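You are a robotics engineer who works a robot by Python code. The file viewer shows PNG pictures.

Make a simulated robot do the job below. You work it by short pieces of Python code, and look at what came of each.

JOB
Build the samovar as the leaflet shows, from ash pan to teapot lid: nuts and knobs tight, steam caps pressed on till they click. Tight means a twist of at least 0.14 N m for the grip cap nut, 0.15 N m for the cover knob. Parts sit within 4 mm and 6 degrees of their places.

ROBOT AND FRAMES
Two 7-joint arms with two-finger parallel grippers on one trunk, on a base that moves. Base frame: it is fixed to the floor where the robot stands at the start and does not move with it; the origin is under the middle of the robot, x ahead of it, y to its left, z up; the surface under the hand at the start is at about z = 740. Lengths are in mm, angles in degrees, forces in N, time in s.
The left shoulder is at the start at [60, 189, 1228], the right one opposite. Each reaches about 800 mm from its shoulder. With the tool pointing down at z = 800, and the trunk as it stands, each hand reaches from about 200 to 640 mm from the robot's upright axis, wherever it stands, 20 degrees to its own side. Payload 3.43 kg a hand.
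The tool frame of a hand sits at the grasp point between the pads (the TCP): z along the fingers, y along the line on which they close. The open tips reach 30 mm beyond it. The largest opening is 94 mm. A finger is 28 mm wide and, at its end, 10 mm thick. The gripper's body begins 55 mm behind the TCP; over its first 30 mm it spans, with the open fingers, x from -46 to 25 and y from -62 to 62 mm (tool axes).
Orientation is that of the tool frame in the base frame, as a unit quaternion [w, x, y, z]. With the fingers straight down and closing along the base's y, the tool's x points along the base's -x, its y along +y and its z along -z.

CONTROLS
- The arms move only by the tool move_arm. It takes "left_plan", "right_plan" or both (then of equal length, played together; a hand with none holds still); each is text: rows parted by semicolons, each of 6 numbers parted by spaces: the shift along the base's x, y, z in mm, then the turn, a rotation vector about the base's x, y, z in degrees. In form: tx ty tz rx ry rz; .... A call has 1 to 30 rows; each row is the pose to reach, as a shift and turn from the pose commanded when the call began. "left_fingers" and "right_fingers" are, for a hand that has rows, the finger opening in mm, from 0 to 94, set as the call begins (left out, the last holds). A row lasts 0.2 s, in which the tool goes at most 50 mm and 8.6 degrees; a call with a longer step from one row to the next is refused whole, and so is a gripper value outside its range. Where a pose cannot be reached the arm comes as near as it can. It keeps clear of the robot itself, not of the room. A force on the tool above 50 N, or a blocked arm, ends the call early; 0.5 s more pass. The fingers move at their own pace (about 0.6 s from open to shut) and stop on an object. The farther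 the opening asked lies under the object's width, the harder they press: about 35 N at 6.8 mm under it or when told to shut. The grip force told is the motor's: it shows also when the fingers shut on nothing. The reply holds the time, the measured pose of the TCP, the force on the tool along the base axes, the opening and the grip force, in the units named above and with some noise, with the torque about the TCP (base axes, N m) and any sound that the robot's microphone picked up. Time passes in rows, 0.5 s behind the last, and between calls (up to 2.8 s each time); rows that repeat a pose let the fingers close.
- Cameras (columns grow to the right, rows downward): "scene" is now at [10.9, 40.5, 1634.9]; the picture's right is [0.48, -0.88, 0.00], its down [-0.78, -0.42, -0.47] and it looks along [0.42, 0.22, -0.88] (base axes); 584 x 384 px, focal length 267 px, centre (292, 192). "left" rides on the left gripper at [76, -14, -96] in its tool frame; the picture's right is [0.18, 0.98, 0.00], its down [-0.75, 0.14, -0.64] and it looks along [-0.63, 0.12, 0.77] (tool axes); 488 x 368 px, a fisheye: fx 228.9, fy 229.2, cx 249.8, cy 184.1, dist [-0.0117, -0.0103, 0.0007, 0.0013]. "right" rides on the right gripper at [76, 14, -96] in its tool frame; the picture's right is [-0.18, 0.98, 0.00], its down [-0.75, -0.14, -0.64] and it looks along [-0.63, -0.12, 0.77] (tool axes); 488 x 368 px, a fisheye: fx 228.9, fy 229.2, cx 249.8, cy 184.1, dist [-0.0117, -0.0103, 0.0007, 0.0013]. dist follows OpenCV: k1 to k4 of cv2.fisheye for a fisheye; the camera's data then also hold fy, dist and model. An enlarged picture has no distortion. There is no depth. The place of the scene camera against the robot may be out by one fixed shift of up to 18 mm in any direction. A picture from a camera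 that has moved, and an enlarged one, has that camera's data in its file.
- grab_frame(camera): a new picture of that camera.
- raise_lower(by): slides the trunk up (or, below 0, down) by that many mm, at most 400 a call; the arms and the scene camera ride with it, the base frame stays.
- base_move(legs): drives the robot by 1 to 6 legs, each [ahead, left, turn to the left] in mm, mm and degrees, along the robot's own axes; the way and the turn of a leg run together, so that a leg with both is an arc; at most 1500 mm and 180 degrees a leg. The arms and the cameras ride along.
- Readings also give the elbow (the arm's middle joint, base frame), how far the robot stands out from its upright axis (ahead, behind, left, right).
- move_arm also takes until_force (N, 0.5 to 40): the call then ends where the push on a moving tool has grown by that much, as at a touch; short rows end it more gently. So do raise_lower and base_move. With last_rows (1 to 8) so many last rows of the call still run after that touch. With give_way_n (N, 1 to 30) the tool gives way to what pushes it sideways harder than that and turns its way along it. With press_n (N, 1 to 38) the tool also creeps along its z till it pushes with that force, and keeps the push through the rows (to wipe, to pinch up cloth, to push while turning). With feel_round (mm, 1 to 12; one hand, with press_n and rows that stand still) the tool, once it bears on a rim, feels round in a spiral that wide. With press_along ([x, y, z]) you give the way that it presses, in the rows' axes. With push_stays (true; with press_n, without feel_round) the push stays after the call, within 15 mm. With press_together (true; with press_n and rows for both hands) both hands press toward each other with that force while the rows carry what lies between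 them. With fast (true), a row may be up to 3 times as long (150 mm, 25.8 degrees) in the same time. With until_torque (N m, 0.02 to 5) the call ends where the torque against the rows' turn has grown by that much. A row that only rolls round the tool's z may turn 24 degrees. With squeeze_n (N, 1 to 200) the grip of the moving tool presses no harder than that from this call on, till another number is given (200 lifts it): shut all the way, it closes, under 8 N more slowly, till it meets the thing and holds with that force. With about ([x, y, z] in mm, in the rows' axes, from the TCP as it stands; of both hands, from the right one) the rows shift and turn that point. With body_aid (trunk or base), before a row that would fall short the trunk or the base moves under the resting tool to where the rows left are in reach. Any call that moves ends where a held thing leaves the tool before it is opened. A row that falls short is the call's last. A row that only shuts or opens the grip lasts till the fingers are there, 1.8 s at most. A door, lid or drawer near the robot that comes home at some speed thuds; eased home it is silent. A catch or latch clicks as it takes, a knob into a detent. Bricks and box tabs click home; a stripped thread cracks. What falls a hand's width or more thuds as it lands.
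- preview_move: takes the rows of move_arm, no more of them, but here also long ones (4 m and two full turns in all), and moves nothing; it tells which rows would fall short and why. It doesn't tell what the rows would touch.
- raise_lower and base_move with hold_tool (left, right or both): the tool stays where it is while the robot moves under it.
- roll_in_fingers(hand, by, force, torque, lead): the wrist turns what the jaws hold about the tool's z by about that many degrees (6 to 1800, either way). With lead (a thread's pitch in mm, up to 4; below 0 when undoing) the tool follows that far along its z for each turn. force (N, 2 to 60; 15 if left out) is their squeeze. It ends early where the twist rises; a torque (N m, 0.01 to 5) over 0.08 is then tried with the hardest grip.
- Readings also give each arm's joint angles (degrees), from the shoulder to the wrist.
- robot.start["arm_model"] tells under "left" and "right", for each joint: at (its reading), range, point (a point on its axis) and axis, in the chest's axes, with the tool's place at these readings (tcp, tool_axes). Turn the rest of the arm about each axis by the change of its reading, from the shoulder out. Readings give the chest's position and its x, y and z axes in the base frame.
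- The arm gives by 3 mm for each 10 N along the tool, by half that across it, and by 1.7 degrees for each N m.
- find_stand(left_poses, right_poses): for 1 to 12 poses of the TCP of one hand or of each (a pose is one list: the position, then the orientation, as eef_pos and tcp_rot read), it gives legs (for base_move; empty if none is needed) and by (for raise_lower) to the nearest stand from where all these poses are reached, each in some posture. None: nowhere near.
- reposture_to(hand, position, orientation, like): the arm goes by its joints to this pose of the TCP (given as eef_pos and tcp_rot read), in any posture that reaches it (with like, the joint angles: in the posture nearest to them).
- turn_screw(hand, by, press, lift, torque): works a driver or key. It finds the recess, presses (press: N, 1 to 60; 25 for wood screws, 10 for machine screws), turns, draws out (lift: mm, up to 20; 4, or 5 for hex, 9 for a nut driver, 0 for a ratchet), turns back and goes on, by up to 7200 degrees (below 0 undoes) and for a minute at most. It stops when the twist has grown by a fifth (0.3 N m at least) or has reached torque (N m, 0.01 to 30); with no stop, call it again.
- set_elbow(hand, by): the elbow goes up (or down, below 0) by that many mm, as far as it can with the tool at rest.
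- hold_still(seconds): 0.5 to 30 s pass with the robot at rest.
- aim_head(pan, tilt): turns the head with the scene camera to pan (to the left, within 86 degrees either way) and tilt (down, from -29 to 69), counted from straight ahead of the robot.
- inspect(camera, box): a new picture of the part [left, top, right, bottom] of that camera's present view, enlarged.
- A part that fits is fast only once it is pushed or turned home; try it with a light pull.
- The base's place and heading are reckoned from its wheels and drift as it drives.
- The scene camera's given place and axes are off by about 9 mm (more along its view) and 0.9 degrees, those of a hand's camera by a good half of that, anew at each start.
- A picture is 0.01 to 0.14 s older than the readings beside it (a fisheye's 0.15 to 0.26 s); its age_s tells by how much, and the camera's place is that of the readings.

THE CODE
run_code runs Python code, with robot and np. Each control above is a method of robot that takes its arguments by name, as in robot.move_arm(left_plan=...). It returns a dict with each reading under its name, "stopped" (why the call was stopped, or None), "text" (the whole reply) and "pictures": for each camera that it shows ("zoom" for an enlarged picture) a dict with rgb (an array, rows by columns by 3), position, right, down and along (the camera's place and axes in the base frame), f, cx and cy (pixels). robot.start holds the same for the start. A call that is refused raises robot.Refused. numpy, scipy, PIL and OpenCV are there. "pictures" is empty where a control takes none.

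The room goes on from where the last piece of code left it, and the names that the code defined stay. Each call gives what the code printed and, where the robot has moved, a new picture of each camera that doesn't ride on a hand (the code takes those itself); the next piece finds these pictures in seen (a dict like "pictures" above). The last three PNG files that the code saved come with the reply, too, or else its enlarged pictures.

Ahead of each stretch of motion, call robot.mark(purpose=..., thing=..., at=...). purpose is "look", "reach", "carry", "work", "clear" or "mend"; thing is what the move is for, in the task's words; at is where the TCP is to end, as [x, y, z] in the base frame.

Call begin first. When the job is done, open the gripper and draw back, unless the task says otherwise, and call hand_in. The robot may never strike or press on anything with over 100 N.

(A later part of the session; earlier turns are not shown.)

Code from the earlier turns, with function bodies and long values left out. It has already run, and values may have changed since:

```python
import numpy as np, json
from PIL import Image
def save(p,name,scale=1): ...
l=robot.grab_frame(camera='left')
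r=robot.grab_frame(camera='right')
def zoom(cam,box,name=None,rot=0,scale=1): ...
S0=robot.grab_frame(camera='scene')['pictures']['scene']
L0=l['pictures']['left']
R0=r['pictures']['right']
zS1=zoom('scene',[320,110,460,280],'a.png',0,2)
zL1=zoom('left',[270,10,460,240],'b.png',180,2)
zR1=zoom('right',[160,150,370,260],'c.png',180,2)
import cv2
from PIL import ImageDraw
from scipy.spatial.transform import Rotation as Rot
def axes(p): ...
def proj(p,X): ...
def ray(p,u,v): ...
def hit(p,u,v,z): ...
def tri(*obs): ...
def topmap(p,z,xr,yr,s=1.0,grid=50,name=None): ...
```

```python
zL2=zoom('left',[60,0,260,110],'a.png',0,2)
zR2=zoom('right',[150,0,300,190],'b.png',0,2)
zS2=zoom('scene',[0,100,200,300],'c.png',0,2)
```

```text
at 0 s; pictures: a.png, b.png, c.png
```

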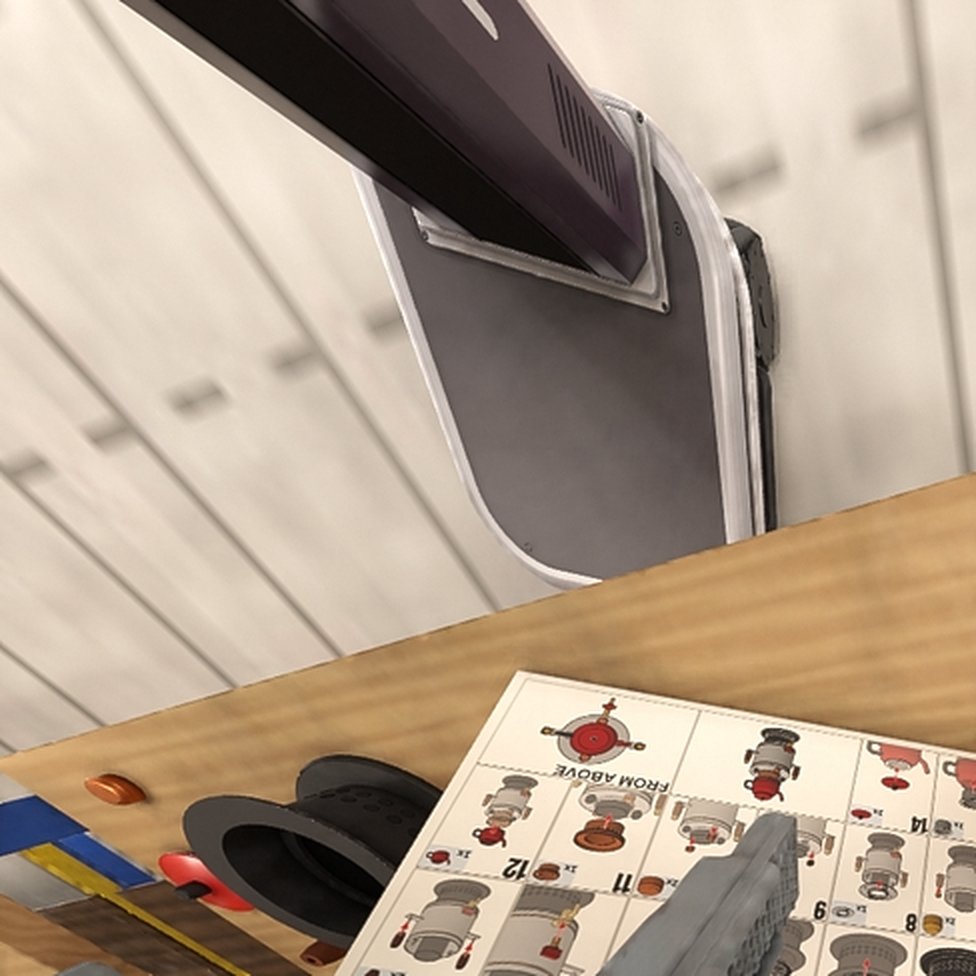

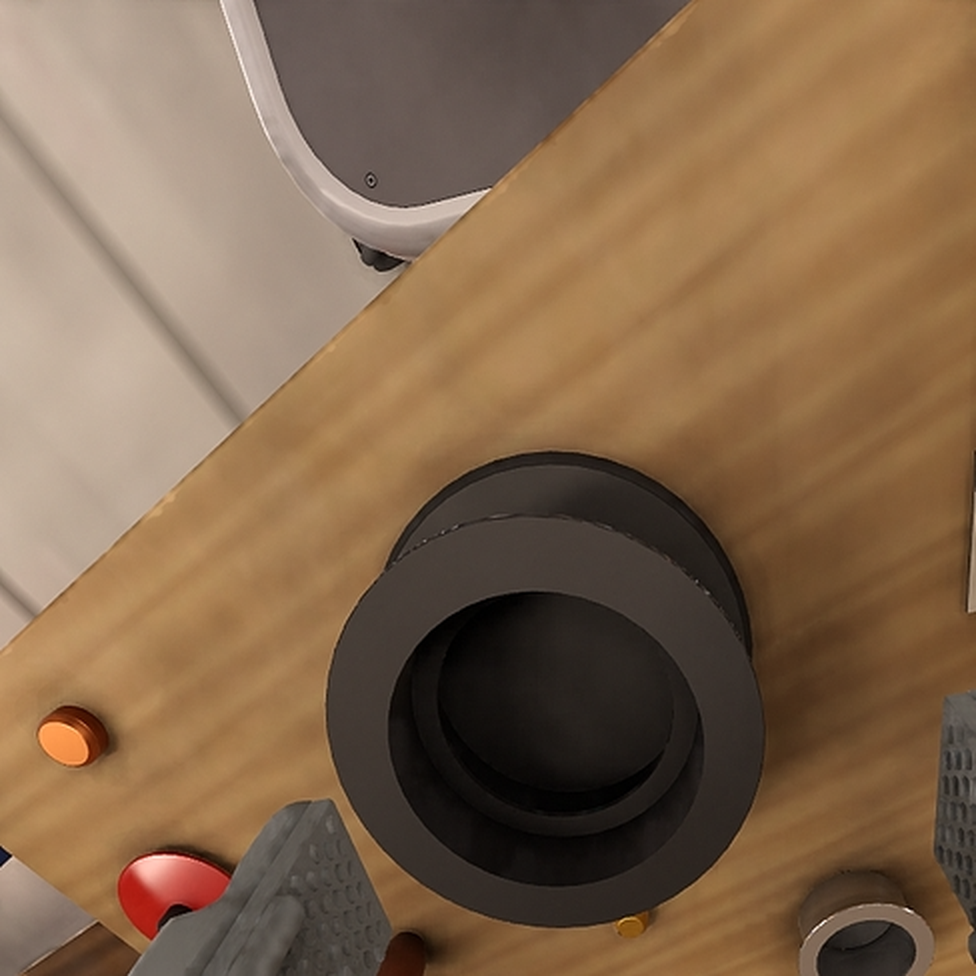

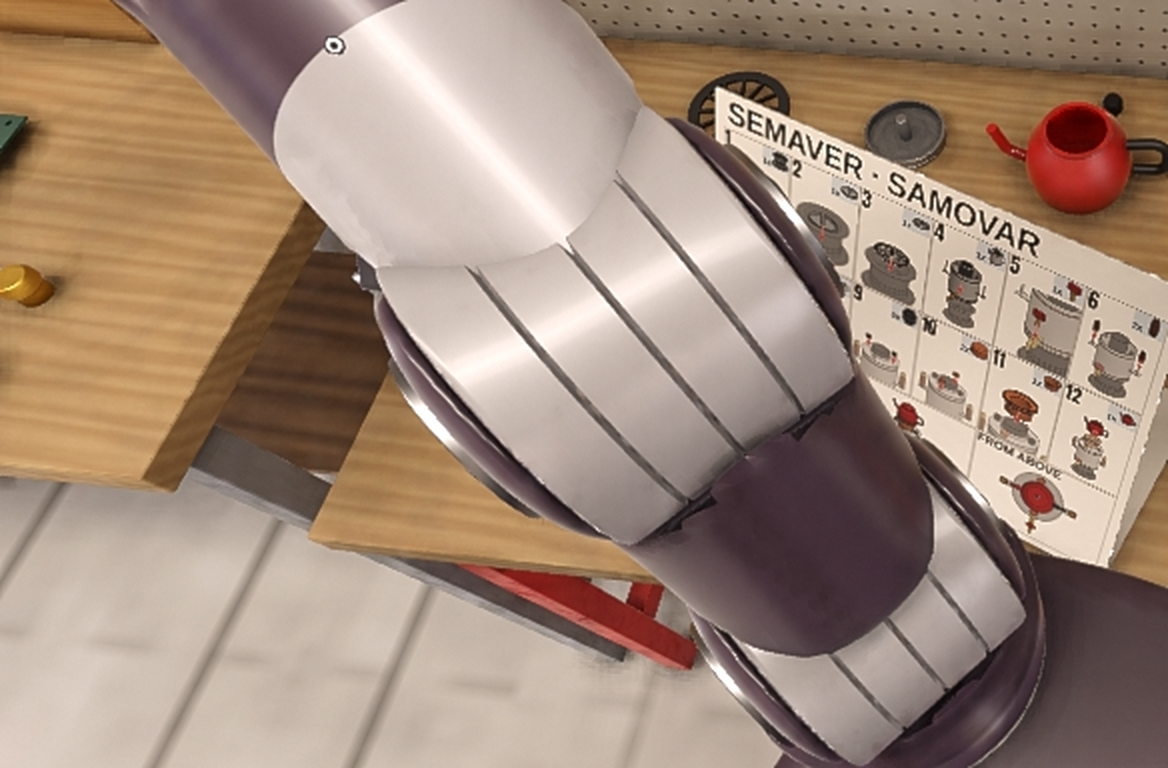

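```python
print('leaflet TR',tri((zS1,224/2,297/2),(R0,440,166.5),(L0,32,216)))
print('leaflet TR (S,R)',tri((zS1,224/2,297/2),(R0,440,166.5)))
print('screw FR',tri((zL2,264,273.5),(zR2,185.5,90)))
X,_=tri((zL2,264,273.5),(zR2,185.5,90)); zb=X[2]
for uv in [(632,285),(668,312),(425,238),(470,500),(590,585),(730,540),(765,520),(650,120),(775,300)]:
    print(uv,hit(zL2,uv[0]/2,uv[1]/2,zb))
print('lid knob',tri((zS1,779/2,560/2),(zL2,185/2,893/2)))
print('steam cap A',tri((zS1,737/2,690/2),(zL2,107/2,790/2),(zR2,66/2,740/2)))
print('grip A top',tri((zS1,673/2,427/2),(zR1,(976-849)/2,(976-525)/2)))
print('cover hole',tri((zS1,614/2,306/2),(zR1,(976-640)/2,(976-453)/2)))
print('leaflet foot corner',tri((zS1,230/2,428/2),(R0,672/2,193/2)))
print('bench corner FR',tri((S0,455,283),(R0,170/2,279/2)))
zt=905
print('leaflet TL',hit(zS2,358,44,X[2]*0+930))
```

```text
leaflet TR (array([ 365.4,  184.1, 1015.2]), [8.6, 7.4, 4.3])
leaflet TR (S,R) (array([ 356.2,  175.4, 1030.7]), [5.6, 5.6])
screw FR (array([ 177.9, -110.6,  278.8]), [2.3, 2.3])
(632, 285) [-93.6 101.3 278.8]
(668, 312) [-81.6 138.4 278.8]
(425, 238) [ -83.5 -118.4  278.8]
(470, 500) [ 136.8 -172.1  278.8]
(590, 585) [205.9 -35.2 278.8]
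(730, 540) [112.5 185.2 278.8]
(765, 520) [ 81.  237.8 278.8]
(650, 120) [-201.   145.5  278.8]
(775, 300) [-113.6  264.1  278.8]
lid knob (array([ 500.6, -238.3,  771.4]), [3.4, 3.4])
steam cap A (array([ 394.6, -238.4,  751.2]), [7.7, 3.2, 8.2])
grip A top (array([ 580.3, -137.8,  761.9]), [0.4, 0.4])
cover hole (array([715.1, -64.2, 703.2]), [4.1, 4.1])
leaflet foot corner (array([369.9, 160.8, 850.1]), [0.5, 0.5])
bench corner FR (array([ 398. , -363.3,  710.6]), [4.8, 4.8])
leaflet TL [408.8 671.9 930. ]
at 0 s; pictures: none, as the robot has not moved
```

```python
zS3=zoom('scene',[60,215,220,320],'a.png',0,2)
zS4=zoom('scene',[340,230,500,335],'b.png',0,2)
TH=np.radians(22.0); U=np.array([np.cos(TH),np.sin(TH),0]); V=np.array([-np.sin(TH),np.cos(TH),0])
def uv(X): X=np.asarray(X,float); return np.array([X[:2]@U[:2],X[:2]@V[:2],X[2] if len(X)>2 else 0])
def xy(u,v,z): return u*U+v*V+np.array([0,0,z])
for z in (100,200,300): print(z,uv(hit(zS2,115,215,z)),uv(hit(zS2,165,235,z)), uv(hit(zL1,488-165/2,488-517/2,z)),uv(hit(zL1,488-390/2,488-468/2,z)))
print('red foot',uv(hit(zS2,345,333,0)), 'grey foot',uv(hit(zS2,310,328,0)))
def quat(yaw,R=None):
    R=Rot.from_euler('z',yaw,degrees=True)*Rot.from_quat([0,1,0,0]) if R is None else R
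    q=R.as_quat(); return [float(q[3]),float(q[0]),float(q[1]),float(q[2])]
print(robot.find_stand(left_poses=[[505,800,765]+quat(22)],right_poses=[[565,610,775]+quat(22)])['text'])
print(robot.find_stand(left_poses=[[565,610,775]+quat(22)])['text'])
print(robot.preview_move(left_plan='392 80 0 0 0 0; 392 80 -290 0 0 0')['text'])
```

```text
100 [ 538.9 1553.4  100. ] [ 490.6 1358.2  100. ] [ 472.1 1754.2  100. ] [ 467.9 1354.5  100. ]
200 [ 505.4 1454.3  200. ] [ 460.3 1271.9  200. ] [ 454.3 1631.2  200. ] [ 450.5 1268.9  200. ]
300 [ 472.  1355.3  300. ] [ 429.9 1185.6  300. ] [ 436.5 1508.3  300. ] [ 433.1 1183.4  300. ]
red foot [272.7 734.2   0. ] grey foot [275.3 847.5   0. ]
legs: None
by: None
legs: [[0.0, 300.0, 0.0], [0.0, 0.0, -15.0]]
by: -200.0
left hand would fall short: row 1, 2 (row 1: joint 6 at its end (1 is at the shoulder); short by 166.0 mm and 0.0 degrees; no clear posture reaches the last pose from here; it does with the base 141.0 mm ahead and 141.0 to the left; with body_aid the robot looks for a place from which the rows are in reach)
at 0 s; pictures: scene, a.png, b.png
```

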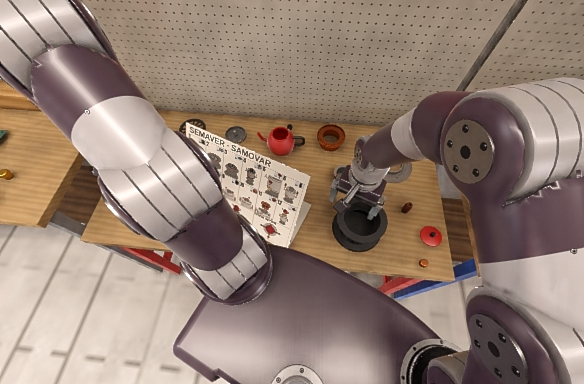

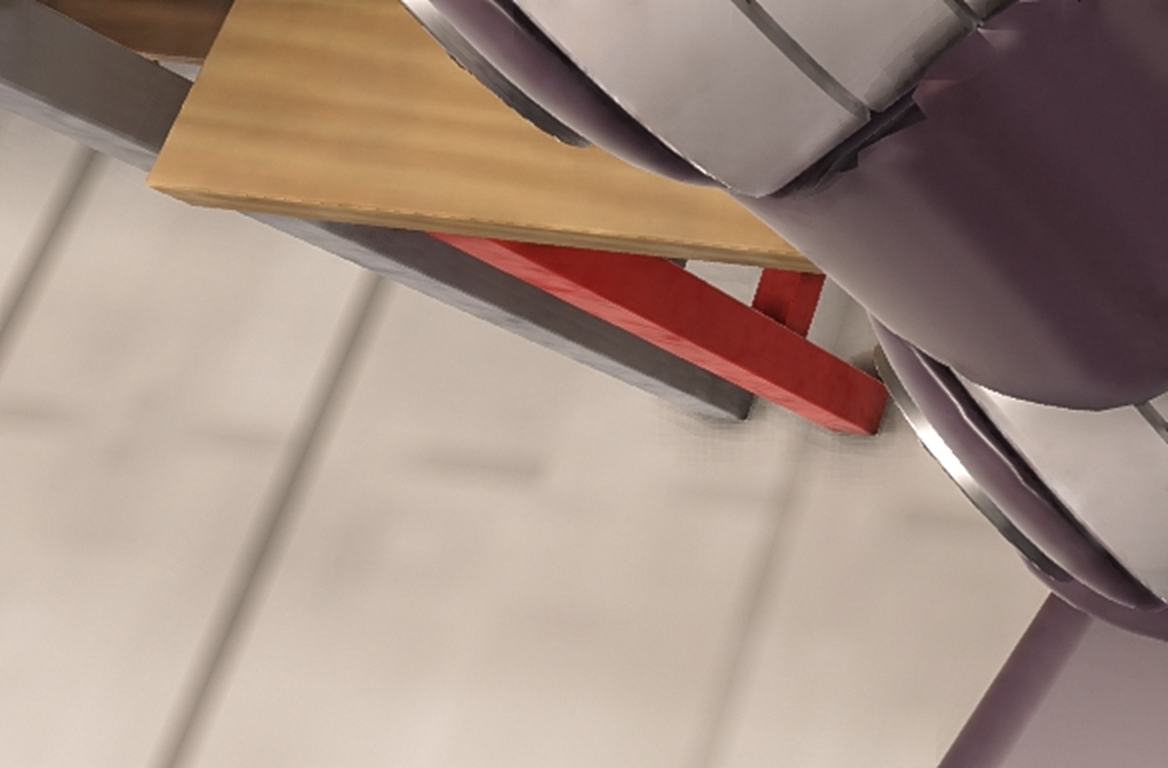

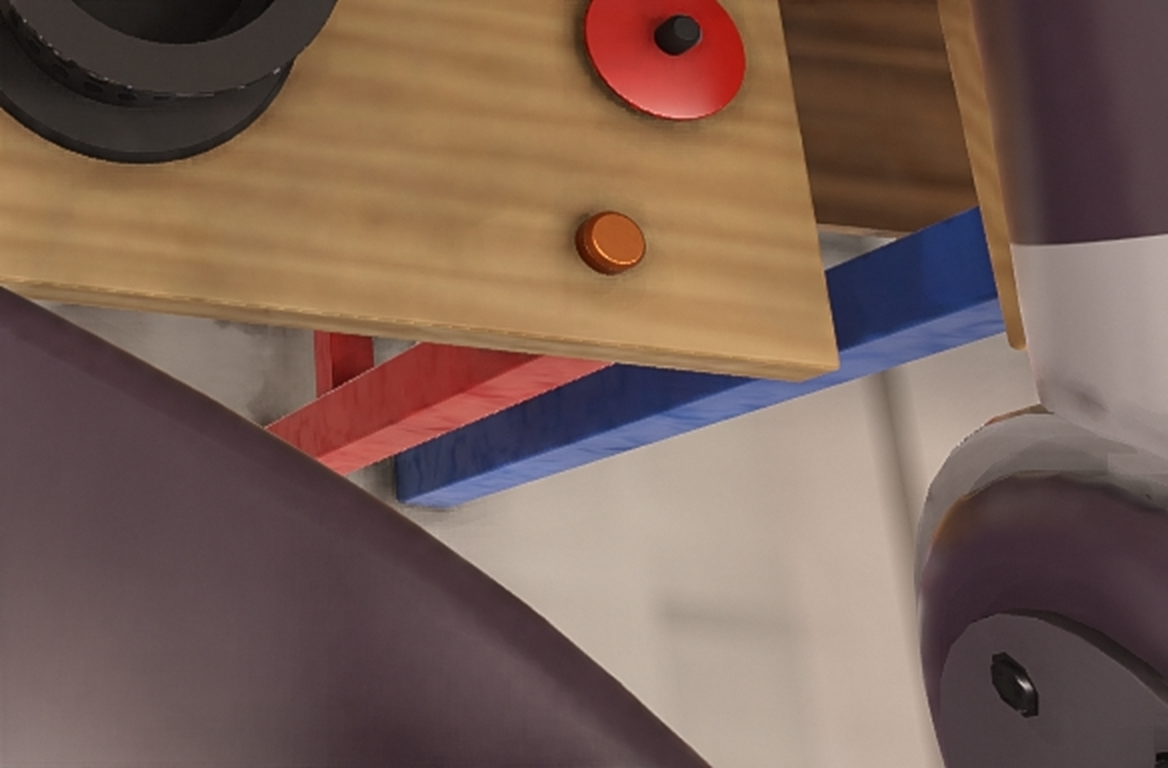

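```python
def Rq(q): return Rot.from_quat([q[1],q[2],q[3],q[0]])
def draw(p,items,name,scale=2,rot=0):
    im=Image.fromarray(p['rgb']).resize((p['rgb'].shape[1]*scale,p['rgb'].shape[0]*scale),Image.BICUBIC); d=ImageDraw.Draw(im)
    for it in items:
        q=proj(p,it)*scale
        if len(q)==1:
            u,v=q[0]; d.line([(u-6,v),(u+6,v)],fill=(0,255,0)); d.line([(u,v-6),(u,v+6)],fill=(0,255,0))
        else: d.line([tuple(a) for a in q],fill=(0,255,0),width=1)
    if rot: im=im.rotate(rot,expand=True)
    im.save(name); return im
def circ(c,r,n=72):
    a=np.linspace(0,2*np.pi,n+1); return np.array(c,float)+r*np.stack([np.cos(a),np.sin(a),0*a],1)
st=robot.start
def fingers(P,R,o):
    out=[]
    for s in (-1,1):
        out.append(P+R.apply([[-14,s*o/2,-30],[-14,s*o/2,30],[14,s*o/2,30],[14,s*o/2,-30]]))
        out.append(P+R.apply([[0,s*o/2,30]])); out.append(P+R.apply([[0,s*o/2,0]]))
    return out
zRf=zoom('right',[130,90,410,260]); zLf=zoom('left',[100,90,380,260])
draw(zRf,fingers(np.array(st['right_eef_pos']),Rq(st['right_tcp_rot']),94),'a.png')
draw(zLf,fingers(np.array(st['left_eef_pos']),Rq(st['left_tcp_rot']),94),'b.png')
for h,p in (('left',L0),('right',R0)):
    R=Rq(st[h+'_tcp_rot']); print(h,R.inv().apply(p['position']-np.array(st[h+'_eef_pos'])), np.round(R.inv().apply(axes(p)),4).tolist())
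```

```text
left [ 76.3 -16.8 -98.3] [[0.1857, 0.9826, -0.0007], [-0.7538, 0.142, -0.6416], [-0.6303, 0.1197, 0.7671]]
right [ 76.7  15.3 -97.8] [[-0.1841, 0.9829, -0.0013], [-0.754, -0.1421, -0.6413], [-0.6305, -0.1171, 0.7673]]
at 0 s; pictures: a.png, b.png
```

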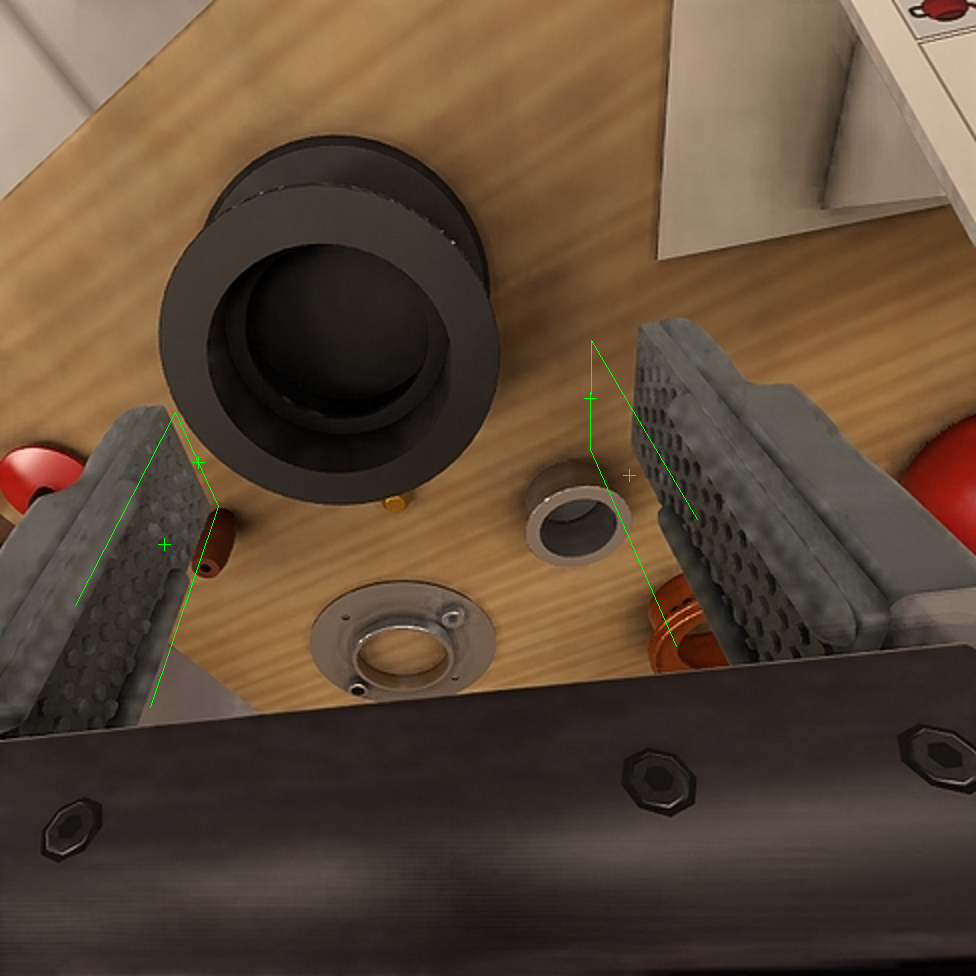

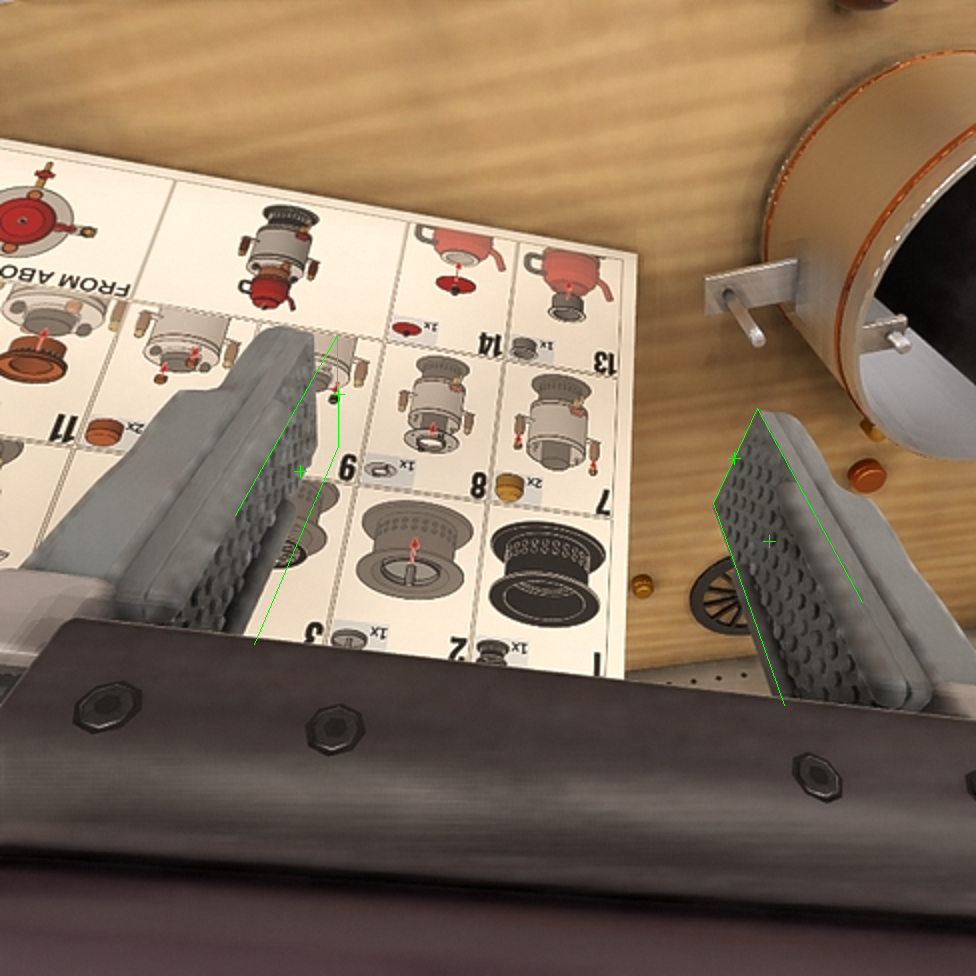

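```python
for i in range(4):
    g=robot.grab_frame(camera='left'); p=g['pictures']['left']
    print([k for k in g.keys()] if i==0 else '', p['position'], g.get('left_eef_pos'), g.get('left_tcp_rot'))
print(g['text'])
import inspect as _i
print([m for m in dir(robot) if not m.startswith('_')])
zb1=zoom('left',[300,40,450,190],'a.png',180,2)
zb2=zoom('left',[275,130,385,240],'b.png',180,2)
```

```text
['stopped', 'text', 'taken', 'pictures'] [  96.5  513.6 1169. ] None None
 [  96.5  513.6 1169. ] None None
 [  96.5  513.6 1169. ] None None
 [  96.5  513.6 1169. ] None None
taken
['Refused', 'start']
at 0 s; pictures: a.png, b.png
```

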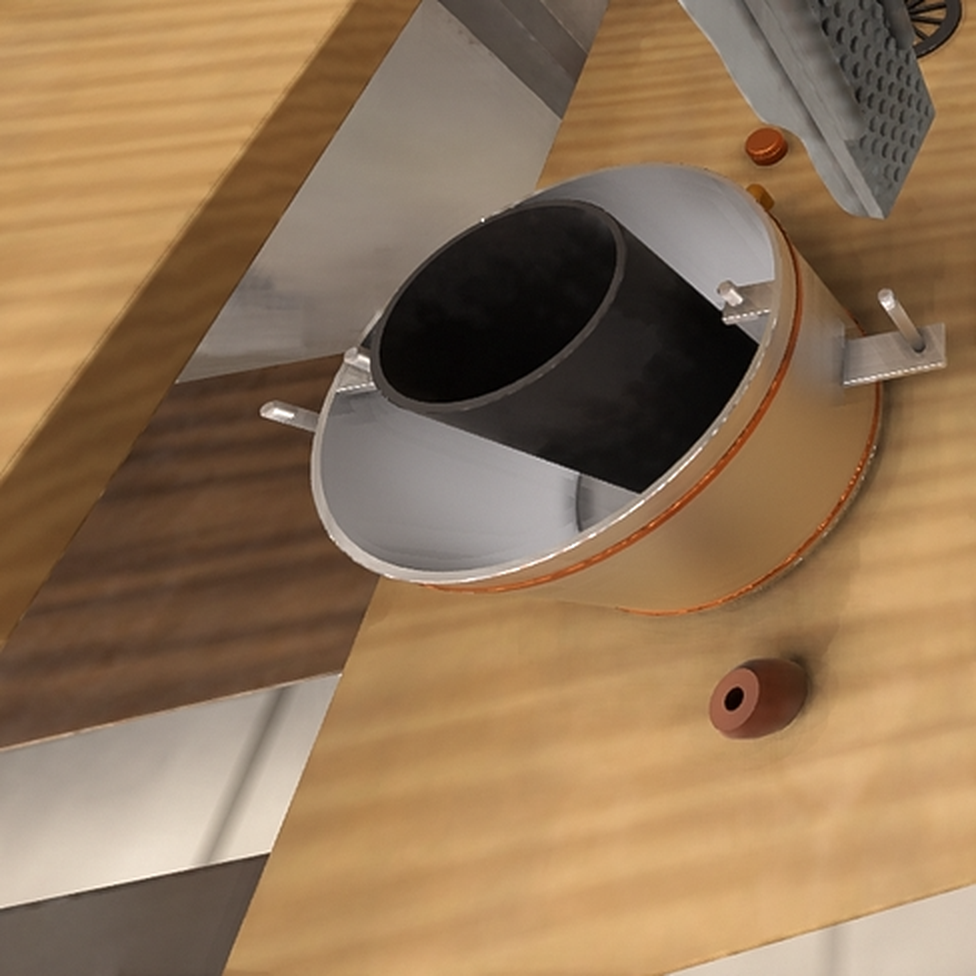

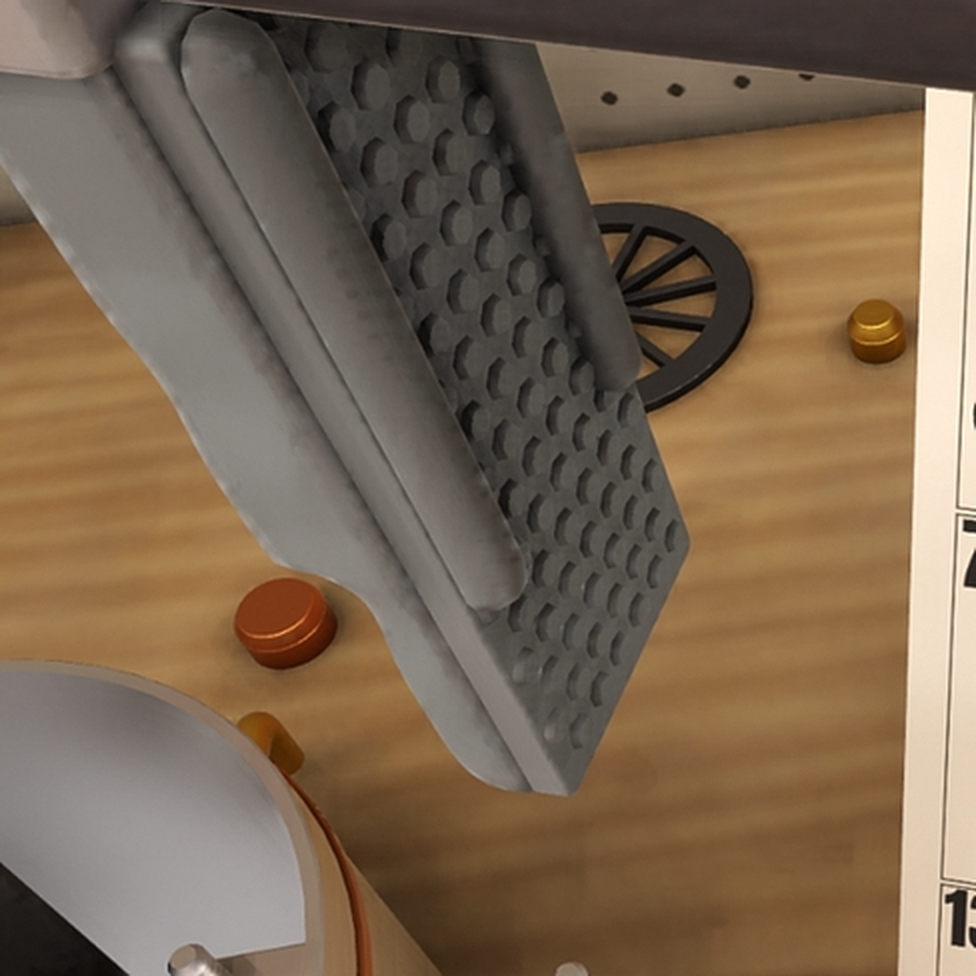

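```python
from scipy.spatial.transform import Slerp
cur=dict(robot.start); LOG=[]; STAND=0
DOWN=Rot.from_quat([0,1,0,0])
def Rz(a): return Rot.from_euler('z',a,degrees=True)
def RY(yaw): return Rz(yaw)*DOWN
def upd(r):
    for k,v in r.items():
        if k not in('pictures',): cur[k]=v
    return r
def P(h): return np.array(cur[h+'_eef_pos'],float)
def Rr(h): return Rq(cur[h+'_tcp_rot'])
def yaw_of(R):
    x=R.apply([-1,0,0]); return np.degrees(np.arctan2(x[1],x[0]))
def status(hs=('left','right')):
    for h in hs:
        R=Rr(h); zz=R.apply([0,0,1])
        print(h,P(h),'uv',uv(P(h)),'yaw %.1f'%yaw_of(R),'z',np.round(zz,3).tolist(),'F',cur[h+'_contact_force'],'T',cur[h+'_wrist_torque'],'open',cur[h+'_opening'],'g',cur[h+'_gripper_force'],'j',cur[h+'_joint angles'],'el',cur[h+'_elbow'])
    print('t',cur['clock'],'stopped',cur['stopped'],'base',cur['robot x, y, heading'],'chest',cur['chest position'])
def extra(r):
    known=('clock','left_','right_','trunk travel','robot x','stands out','chest ','head pan')
    t=[l for l in r['text'].split('\n') if not l.startswith(known)]
    if t: print('>>',' | '.join(t))
def dense(h,wps,blend=40,start=None):
    p0,r0=(P(h),Rr(h)) if start is None else start
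    pts=[p0];rs=[r0]
    for w in wps:
        if isinstance(w,tuple): p,r=w
        else: p,r=w,None
        pts.append(np.array(p,float)); rs.append(rs[-1] if r is None else (r if isinstance(r,Rot) else RY(r)))
    # segment length in rows
    L=[max(np.linalg.norm(pts[i+1]-pts[i])/48,np.degrees((rs[i+1]*rs[i].inv()).magnitude())/8.2,1e-4) for i in range(len(pts)-1)]
    s=np.concatenate([[0],np.cumsum(L)]); N=600; t=np.linspace(0,s[-1],N)
    X=np.stack([np.interp(t,s,[p[k] for p in pts]) for k in range(3)],1)
    Q=Slerp(s,Rot.concatenate(rs))(np.clip(t,0,s[-1]))
    if blend>0 and len(pts)>2:
        w=int(min(blend/48/s[-1]*N,N//3))
        if w>0:
            Xp=np.concatenate([2*X[0]-X[w:0:-1],X,2*X[-1]-X[-2:-w-2:-1]])
            k=np.ones(2*w+1)/(2*w+1); X=np.stack([np.convolve(Xp[:,j],k,'valid') for j in range(3)],1)
    return X,Q,s[-1],p0,r0
def prof(n,ease):
    v=np.ones(n)
    if ease and n>=3:
        v[0]=0.6; v[-1]=0.4
        if n>=5: v[-2]=0.8
    return np.cumsum(v)/v.sum(), v.sum()
def mkrows(d,n,ease=True):
    X,Q,L,p0,r0=d; f,_=prof(n,ease); idx=f*(len(X)-1); rows=[]; prev=np.zeros(3)
    for i in idx:
        i0=int(min(np.floor(i),len(X)-2)); a=i-i0
        p=X[i0]*(1-a)+X[i0+1]*a; r=Q[int(round(i))]
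        rv=(r*r0.inv()).as_rotvec(degrees=True)
        if np.linalg.norm(rv)>1e-6:
            alt=rv*(1-360/np.linalg.norm(rv))
            if np.linalg.norm(alt-prev)<np.linalg.norm(rv-prev): rv=alt
        prev=rv; rows.append(np.concatenate([p-p0,rv]))
    return rows
def txt(rows): return '; '.join(' '.join('%.2f'%x for x in r) for r in rows)
def go(left=None,right=None,lf=None,rf=None,speed=1.0,blend=40,hold=0,preview=False,quiet=False,ease=True,**kw):
    ds={h:dense(h,w,blend) for h,w in (('left',left),('right',right)) if w is not None}
    L=max(d[2] for d in ds.values())/speed; n=1
    while prof(n,ease)[1]<L: n+=1
    if n+hold>30: raise Exception('too many rows %d'%n)
    a={}
    for h,d in ds.items():
        rows=mkrows(d,n,ease); a[h+'_plan']=txt(rows+[rows[-1]]*hold)
    if preview:
        t=robot.preview_move(**a)['text']; print(n,t); return t
    if lf is not None: a['left_fingers']=lf
    if rf is not None: a['right_fingers']=rf
    r=upd(robot.move_arm(**a,**kw))
    if not quiet: extra(r); status(tuple(ds))
    return r
def mark(purpose,thing,at): robot.mark(purpose=purpose,thing=thing,at=[float(round(x,1)) for x in at])
def tag(p,cam):
    p['cam']=cam; p['stand']=STAND
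    if cam!='scene': p['P']=P(cam); p['R']=Rr(cam); p['open']=cur[cam+'_opening']
    p['chest']=np.array(cur['chest position']); p['base']=np.array(cur['robot x, y, heading']); p['head']=cur['head pan, tilt']
    return p
def snap(cam,name=None,scale=2):
    p=tag(robot.grab_frame(camera=cam)['pictures'][cam],cam); LOG.append(p)
    if name:
        im=Image.fromarray(p['rgb']); im=im.resize((im.width*scale,im.height*scale),Image.LANCZOS)
        if cam!='scene': im=im.rotate(180)
        im.save(name)
    return p
def tiles(cam):
    bx=[[x,y,x+150,y+150] for x in (40,170,300) for y in (10,110)] if cam!='scene' else [[x,y,x+146,y+96] for x in range(0,584,146) for y in range(48,336,96)]
    return [tag(robot.inspect(camera=cam,box=b)['pictures']['zoom'],cam) for b in bx]
VIEWS={}
def keep(key,cam):
    p=snap(cam); VIEWS[key]=dict(full=p,tiles=tiles(cam)); return p
for c in ('left','right','scene'): keep('0'+c,c)
for p,c in ((zR1,'right'),(zR2,'right'),(zRf,'right'),(zL1,'left'),(zL2,'left'),(zLf,'left'),(zb1,'left'),(zb2,'left'),(zS1,'scene'),(zS2,'scene'),(S0,'scene'),(L0,'left'),(R0,'right')): tag(p,c)
go(left=[[250,440,1100],([480,170,1100],0)],right=[[380,0,1075],([480,-150,1100],0)],preview=True)
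```

```text
12 every row is in reach
at 0 s; pictures: scene, 056_zoom.png, 057_zoom.png, 058_zoom.png
```

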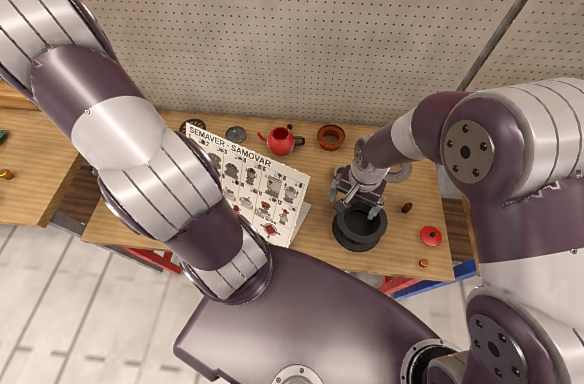

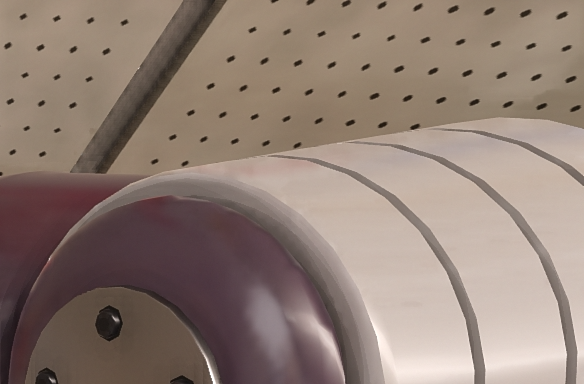

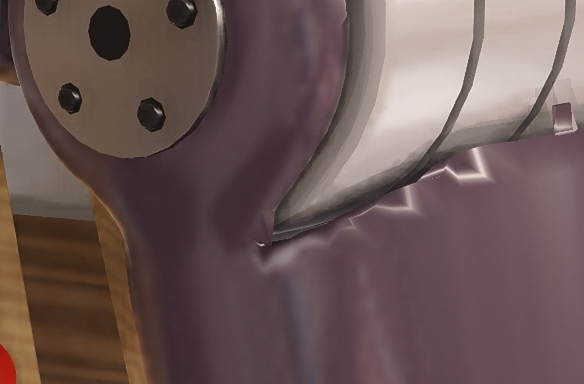

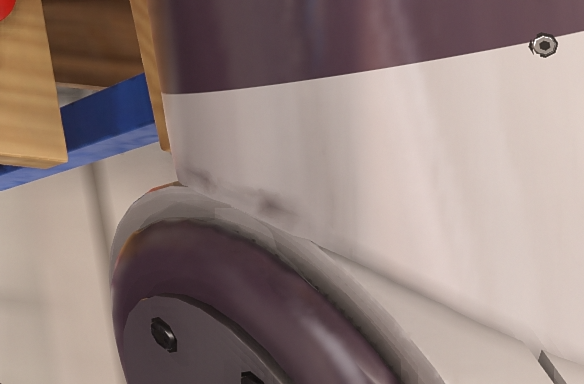

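```python
mark('reach','ash pan and grate',[480,-105,1100])
go(left=[[250,440,1100],([480,150,1100],0)],right=[[380,10,1075],([480,-105,1100],0)])
for c in ('left','right','scene'): keep('1'+c,c)
L1=snap('left','a.png'); R1=snap('right','b.png'); S1=snap('scene','c.png')
for h,p in (('left',L1),('right',R1)):
    R=p['R']; print(h,R.inv().apply(p['position']-p['P']), np.round(R.inv().apply(axes(p)),4).tolist())
print(S1['position'],axes(S1).round(4).tolist(),cur['head pan, tilt'])
```

```text
>> left joints allow a turn about the tool's z of: [170.0, -160.0] | right joints allow a turn about the tool's z of: [160.0, -180.0]
left [ 477.1  148.4 1105.1] uv [ 498.   -41.1 1105.1] yaw -0.1 z [-0.002, -0.002, -1.0] F [-0.1, -0.2, 0.0] T [0.01, -0.01, 0.03] open 93.9 g 0.1 j [-5.5, 23.1, 18.9, 90.6, 0.1, 47.3, 5.4] el [255.2, 170.1, 1469.1]
right [ 479.4 -104.8 1098.4] uv [ 405.2 -276.8 1098.4] yaw 0.0 z [0.0, -0.002, -1.0] F [0.0, -0.3, -0.9] T [0.02, 0.0, 0.02] open 94.0 g 0.1 j [-11.4, 27.8, 13.3, 92.1, -0.1, 46.7, 11.4] el [260.7, -149.2, 1466.3]
t 3.6 stopped None base [-0.2, -4.4, 0.1] chest [2.5, 1.5, 1228.4]
left [ 76.8 -13.5 -96.7] [[0.1851, 0.9827, -0.0012], [-0.754, 0.1412, -0.6415], [-0.6302, 0.1196, 0.7671]]
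right [ 76.8  14.9 -97.1] [[-0.1818, 0.9833, -0.0012], [-0.755, -0.1403, -0.6406], [-0.6301, -0.1156, 0.7679]]
[  12.6   38.  1634.9] [[0.4754, -0.8798, -0.0007], [-0.7757, -0.4188, -0.4722], [0.4151, 0.225, -0.8815]] [28.4, 61.7]
at 4 s; pictures: scene, a.png, b.png, c.png
```

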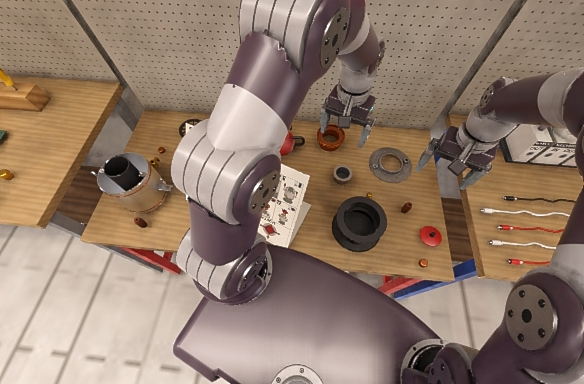

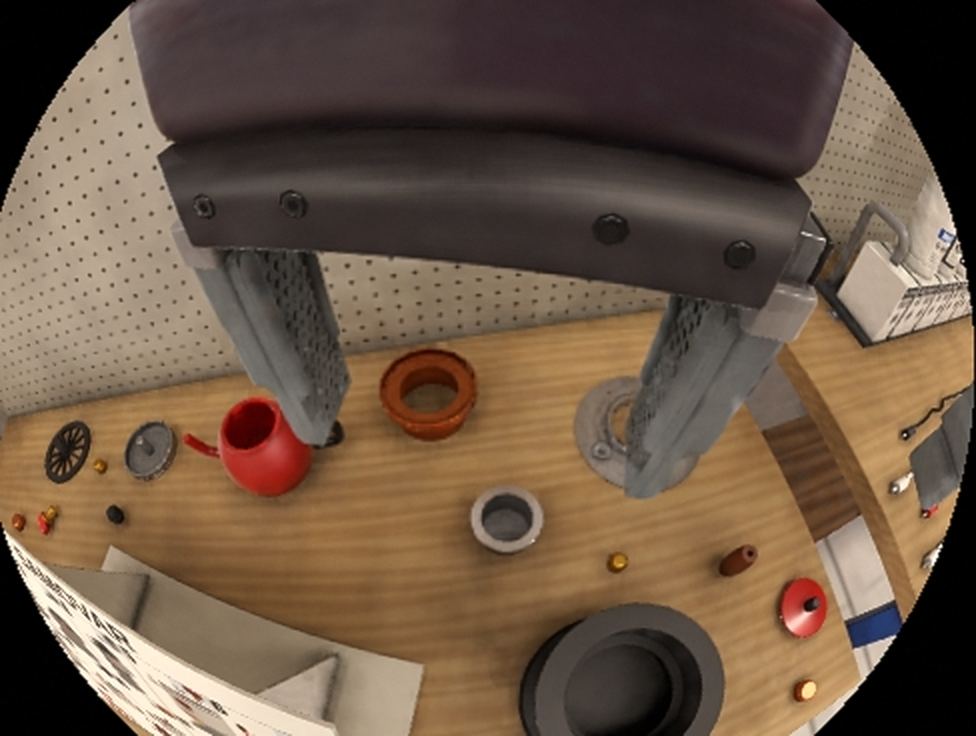

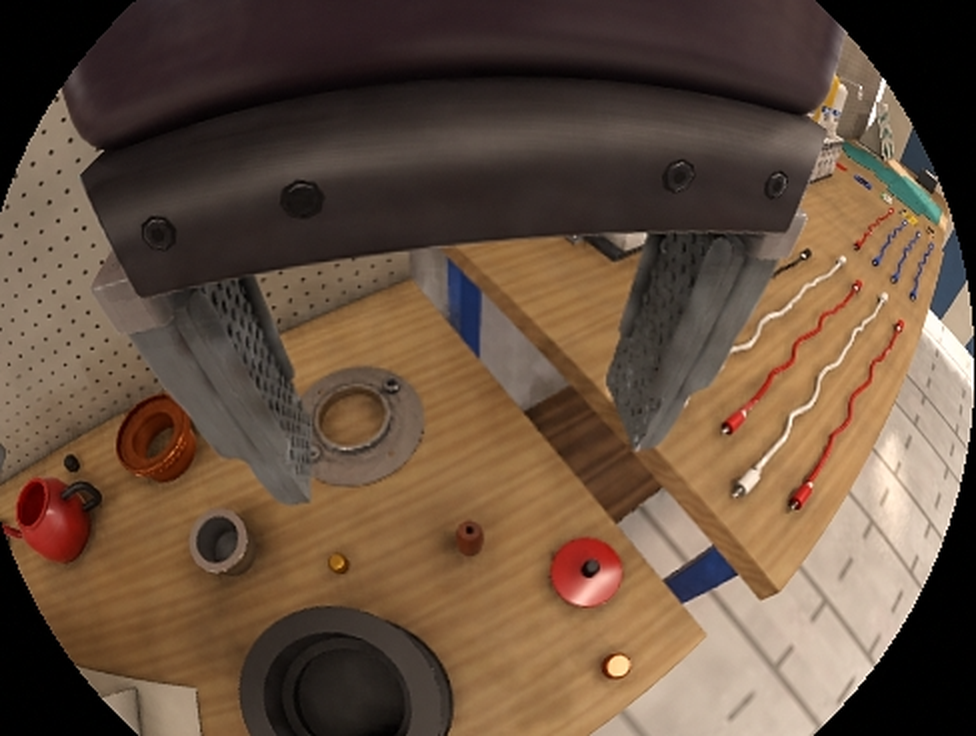

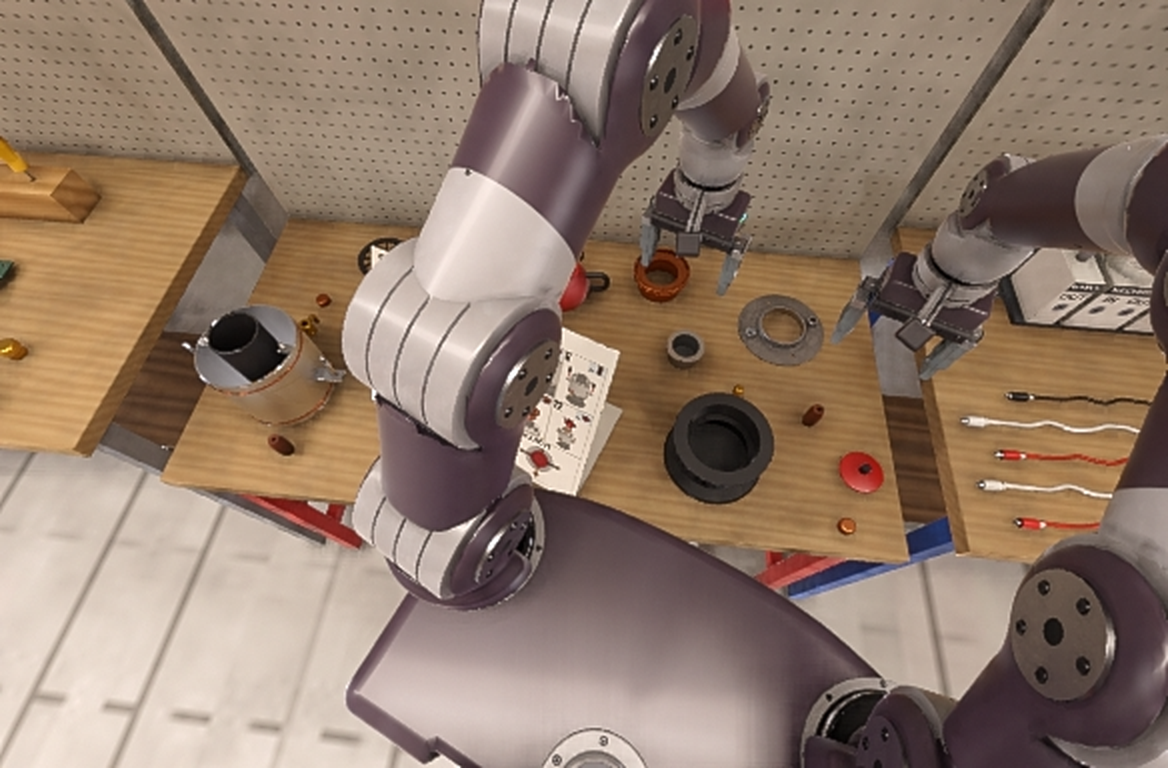

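```python
def Z(cam,box,name=None,scale=2):
    p=tag(robot.inspect(camera=cam,box=[float(b) for b in box])['pictures']['zoom'],cam)
    if name:
        im=Image.fromarray(p['rgb']); im=im.resize((im.width*scale,im.height*scale),Image.BICUBIC); im.save(name)
    return p
def ZA(cam,X,half,name=None,scale=2):
    p=robot.grab_frame(camera=cam)['pictures'][cam]; c=proj(p,X)[0]; H,W=p['rgb'].shape[:2]
    hx=half*(1.52 if cam=='scene' else 1)
    cx=min(max(c[0],hx),W-hx); cy=min(max(c[1],half),H-half)
    return Z(cam,[cx-hx,cy-half,cx+hx,cy+half],name,scale)
z1=Z('left',[400,80,484,170],'a.png'); z2=ZA('scene',[200,770,830],36,'b.png'); z3=ZA('scene',[520,0,760],48,'c.png')
```

```text
at 4 s; pictures: a.png, b.png, c.png
```

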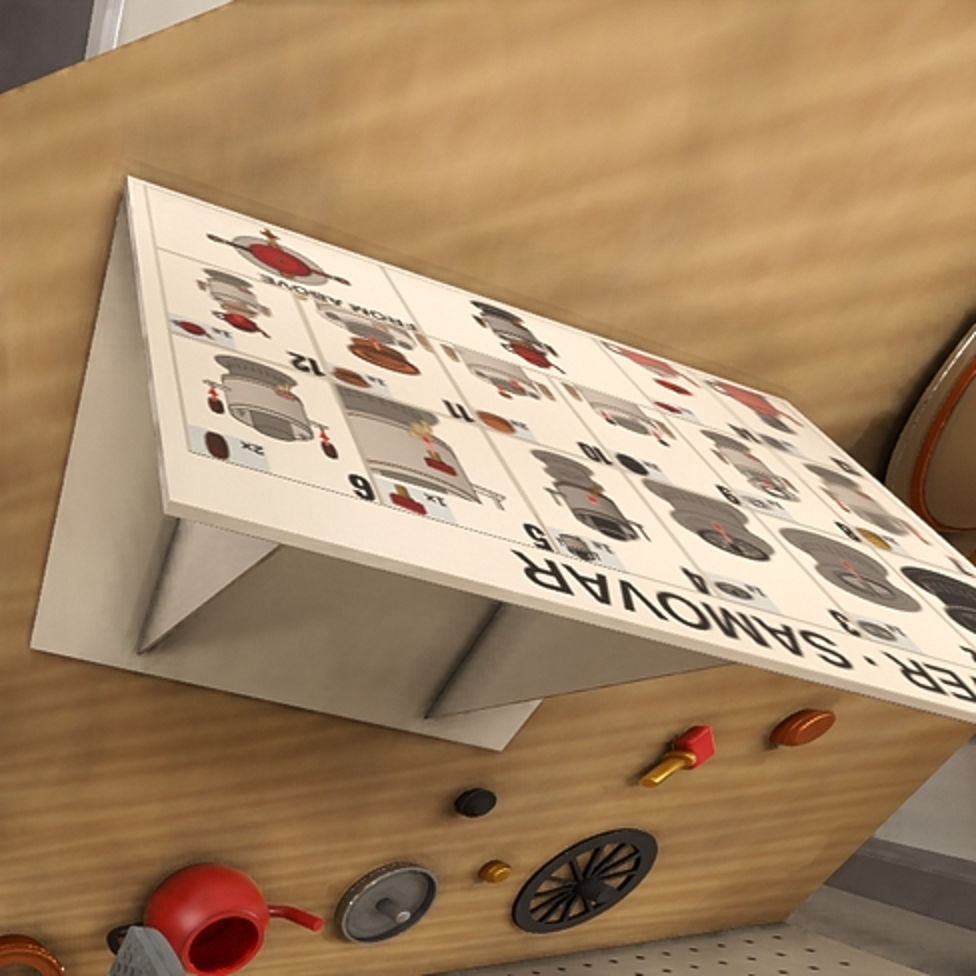

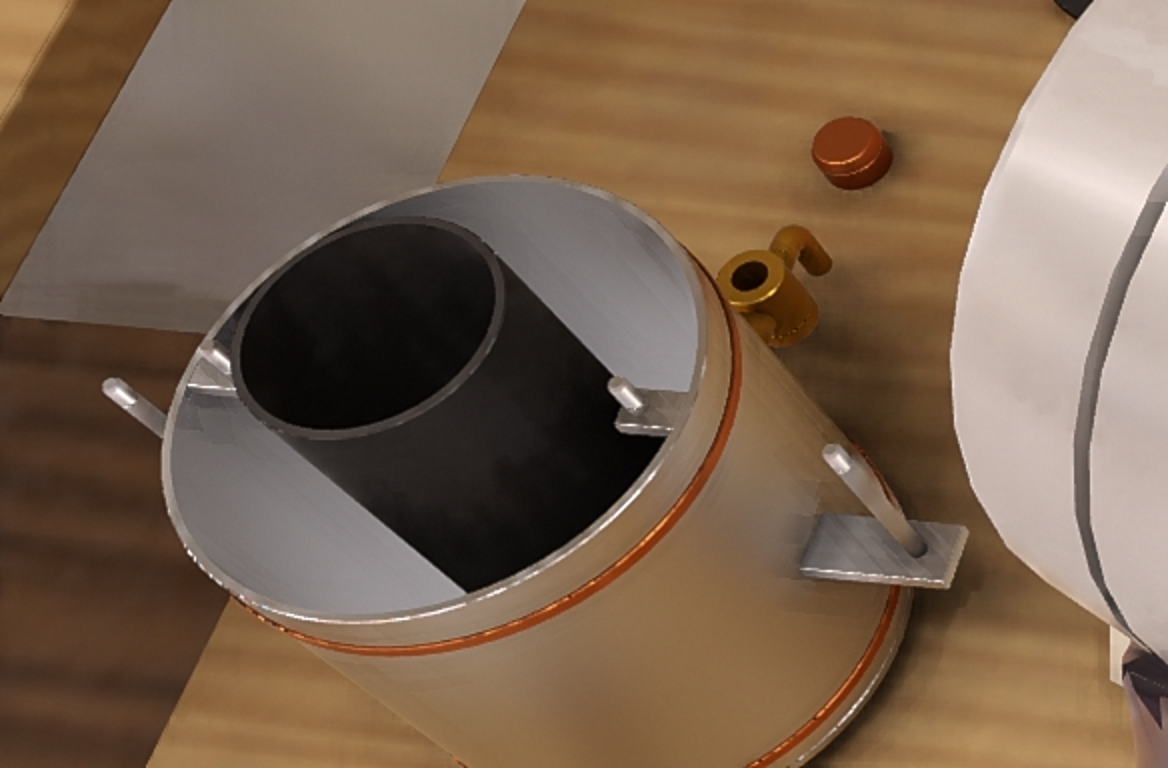

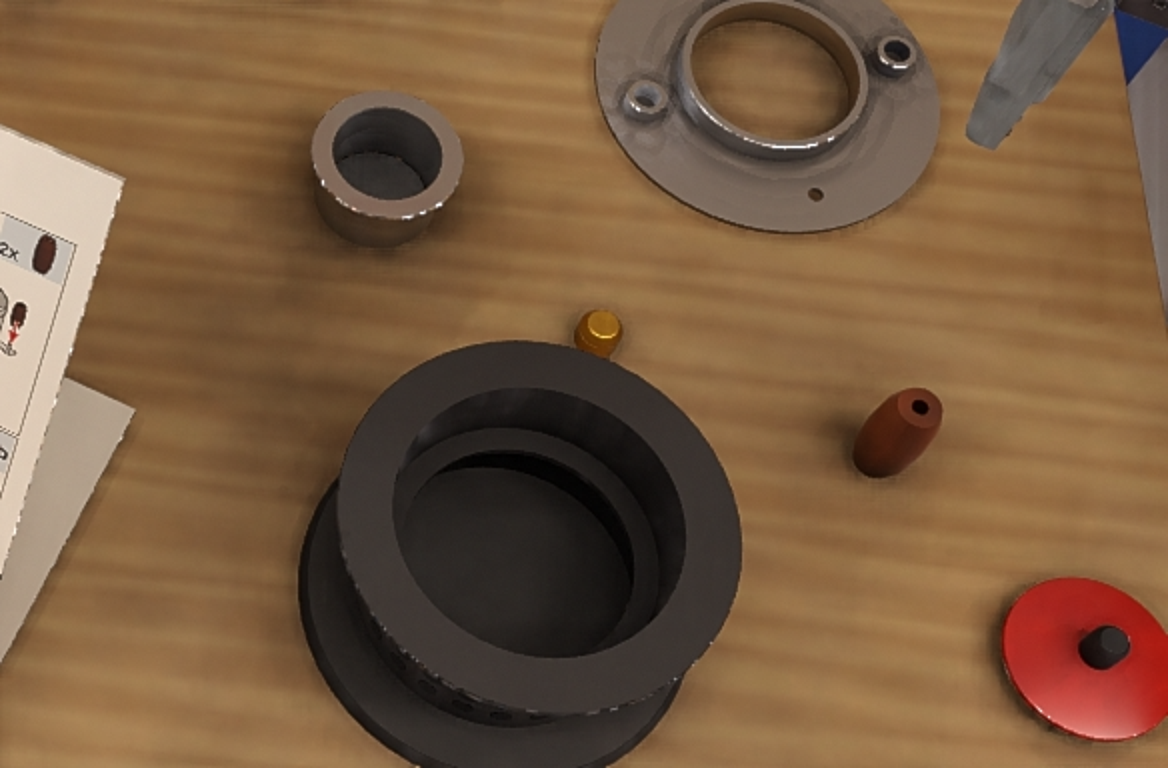

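```python
def tipzoom(h,half=34):
    out=[]
    for s in (-1,1):
        X=P(h)+Rr(h).apply([0,s*(cur[h+'_opening']/2+3),27]); out.append(ZA(h,X,half))
    return out
def side(ps,name,scale=2):
    ims=[Image.fromarray(p['rgb']) for p in ps]; W=sum(i.width for i in ims); im=Image.new('RGB',(W,ims[0].height)); x=0
    for i in ims: im.paste(i,(x,0)); x+=i.width
    im.resize((int(im.width*scale),int(im.height*scale)),Image.BICUBIC).save(name)
TL94=tipzoom('left'); TR94=tipzoom('right')
side(TL94,'a.png',1.5); side(TR94,'b.png',1.5)
print([p['f'] for p in TL94+TR94])
```

```text
[1337.7, 1429.1, 1416.9, 1355.1]
at 4 s; pictures: a.png, b.png
```

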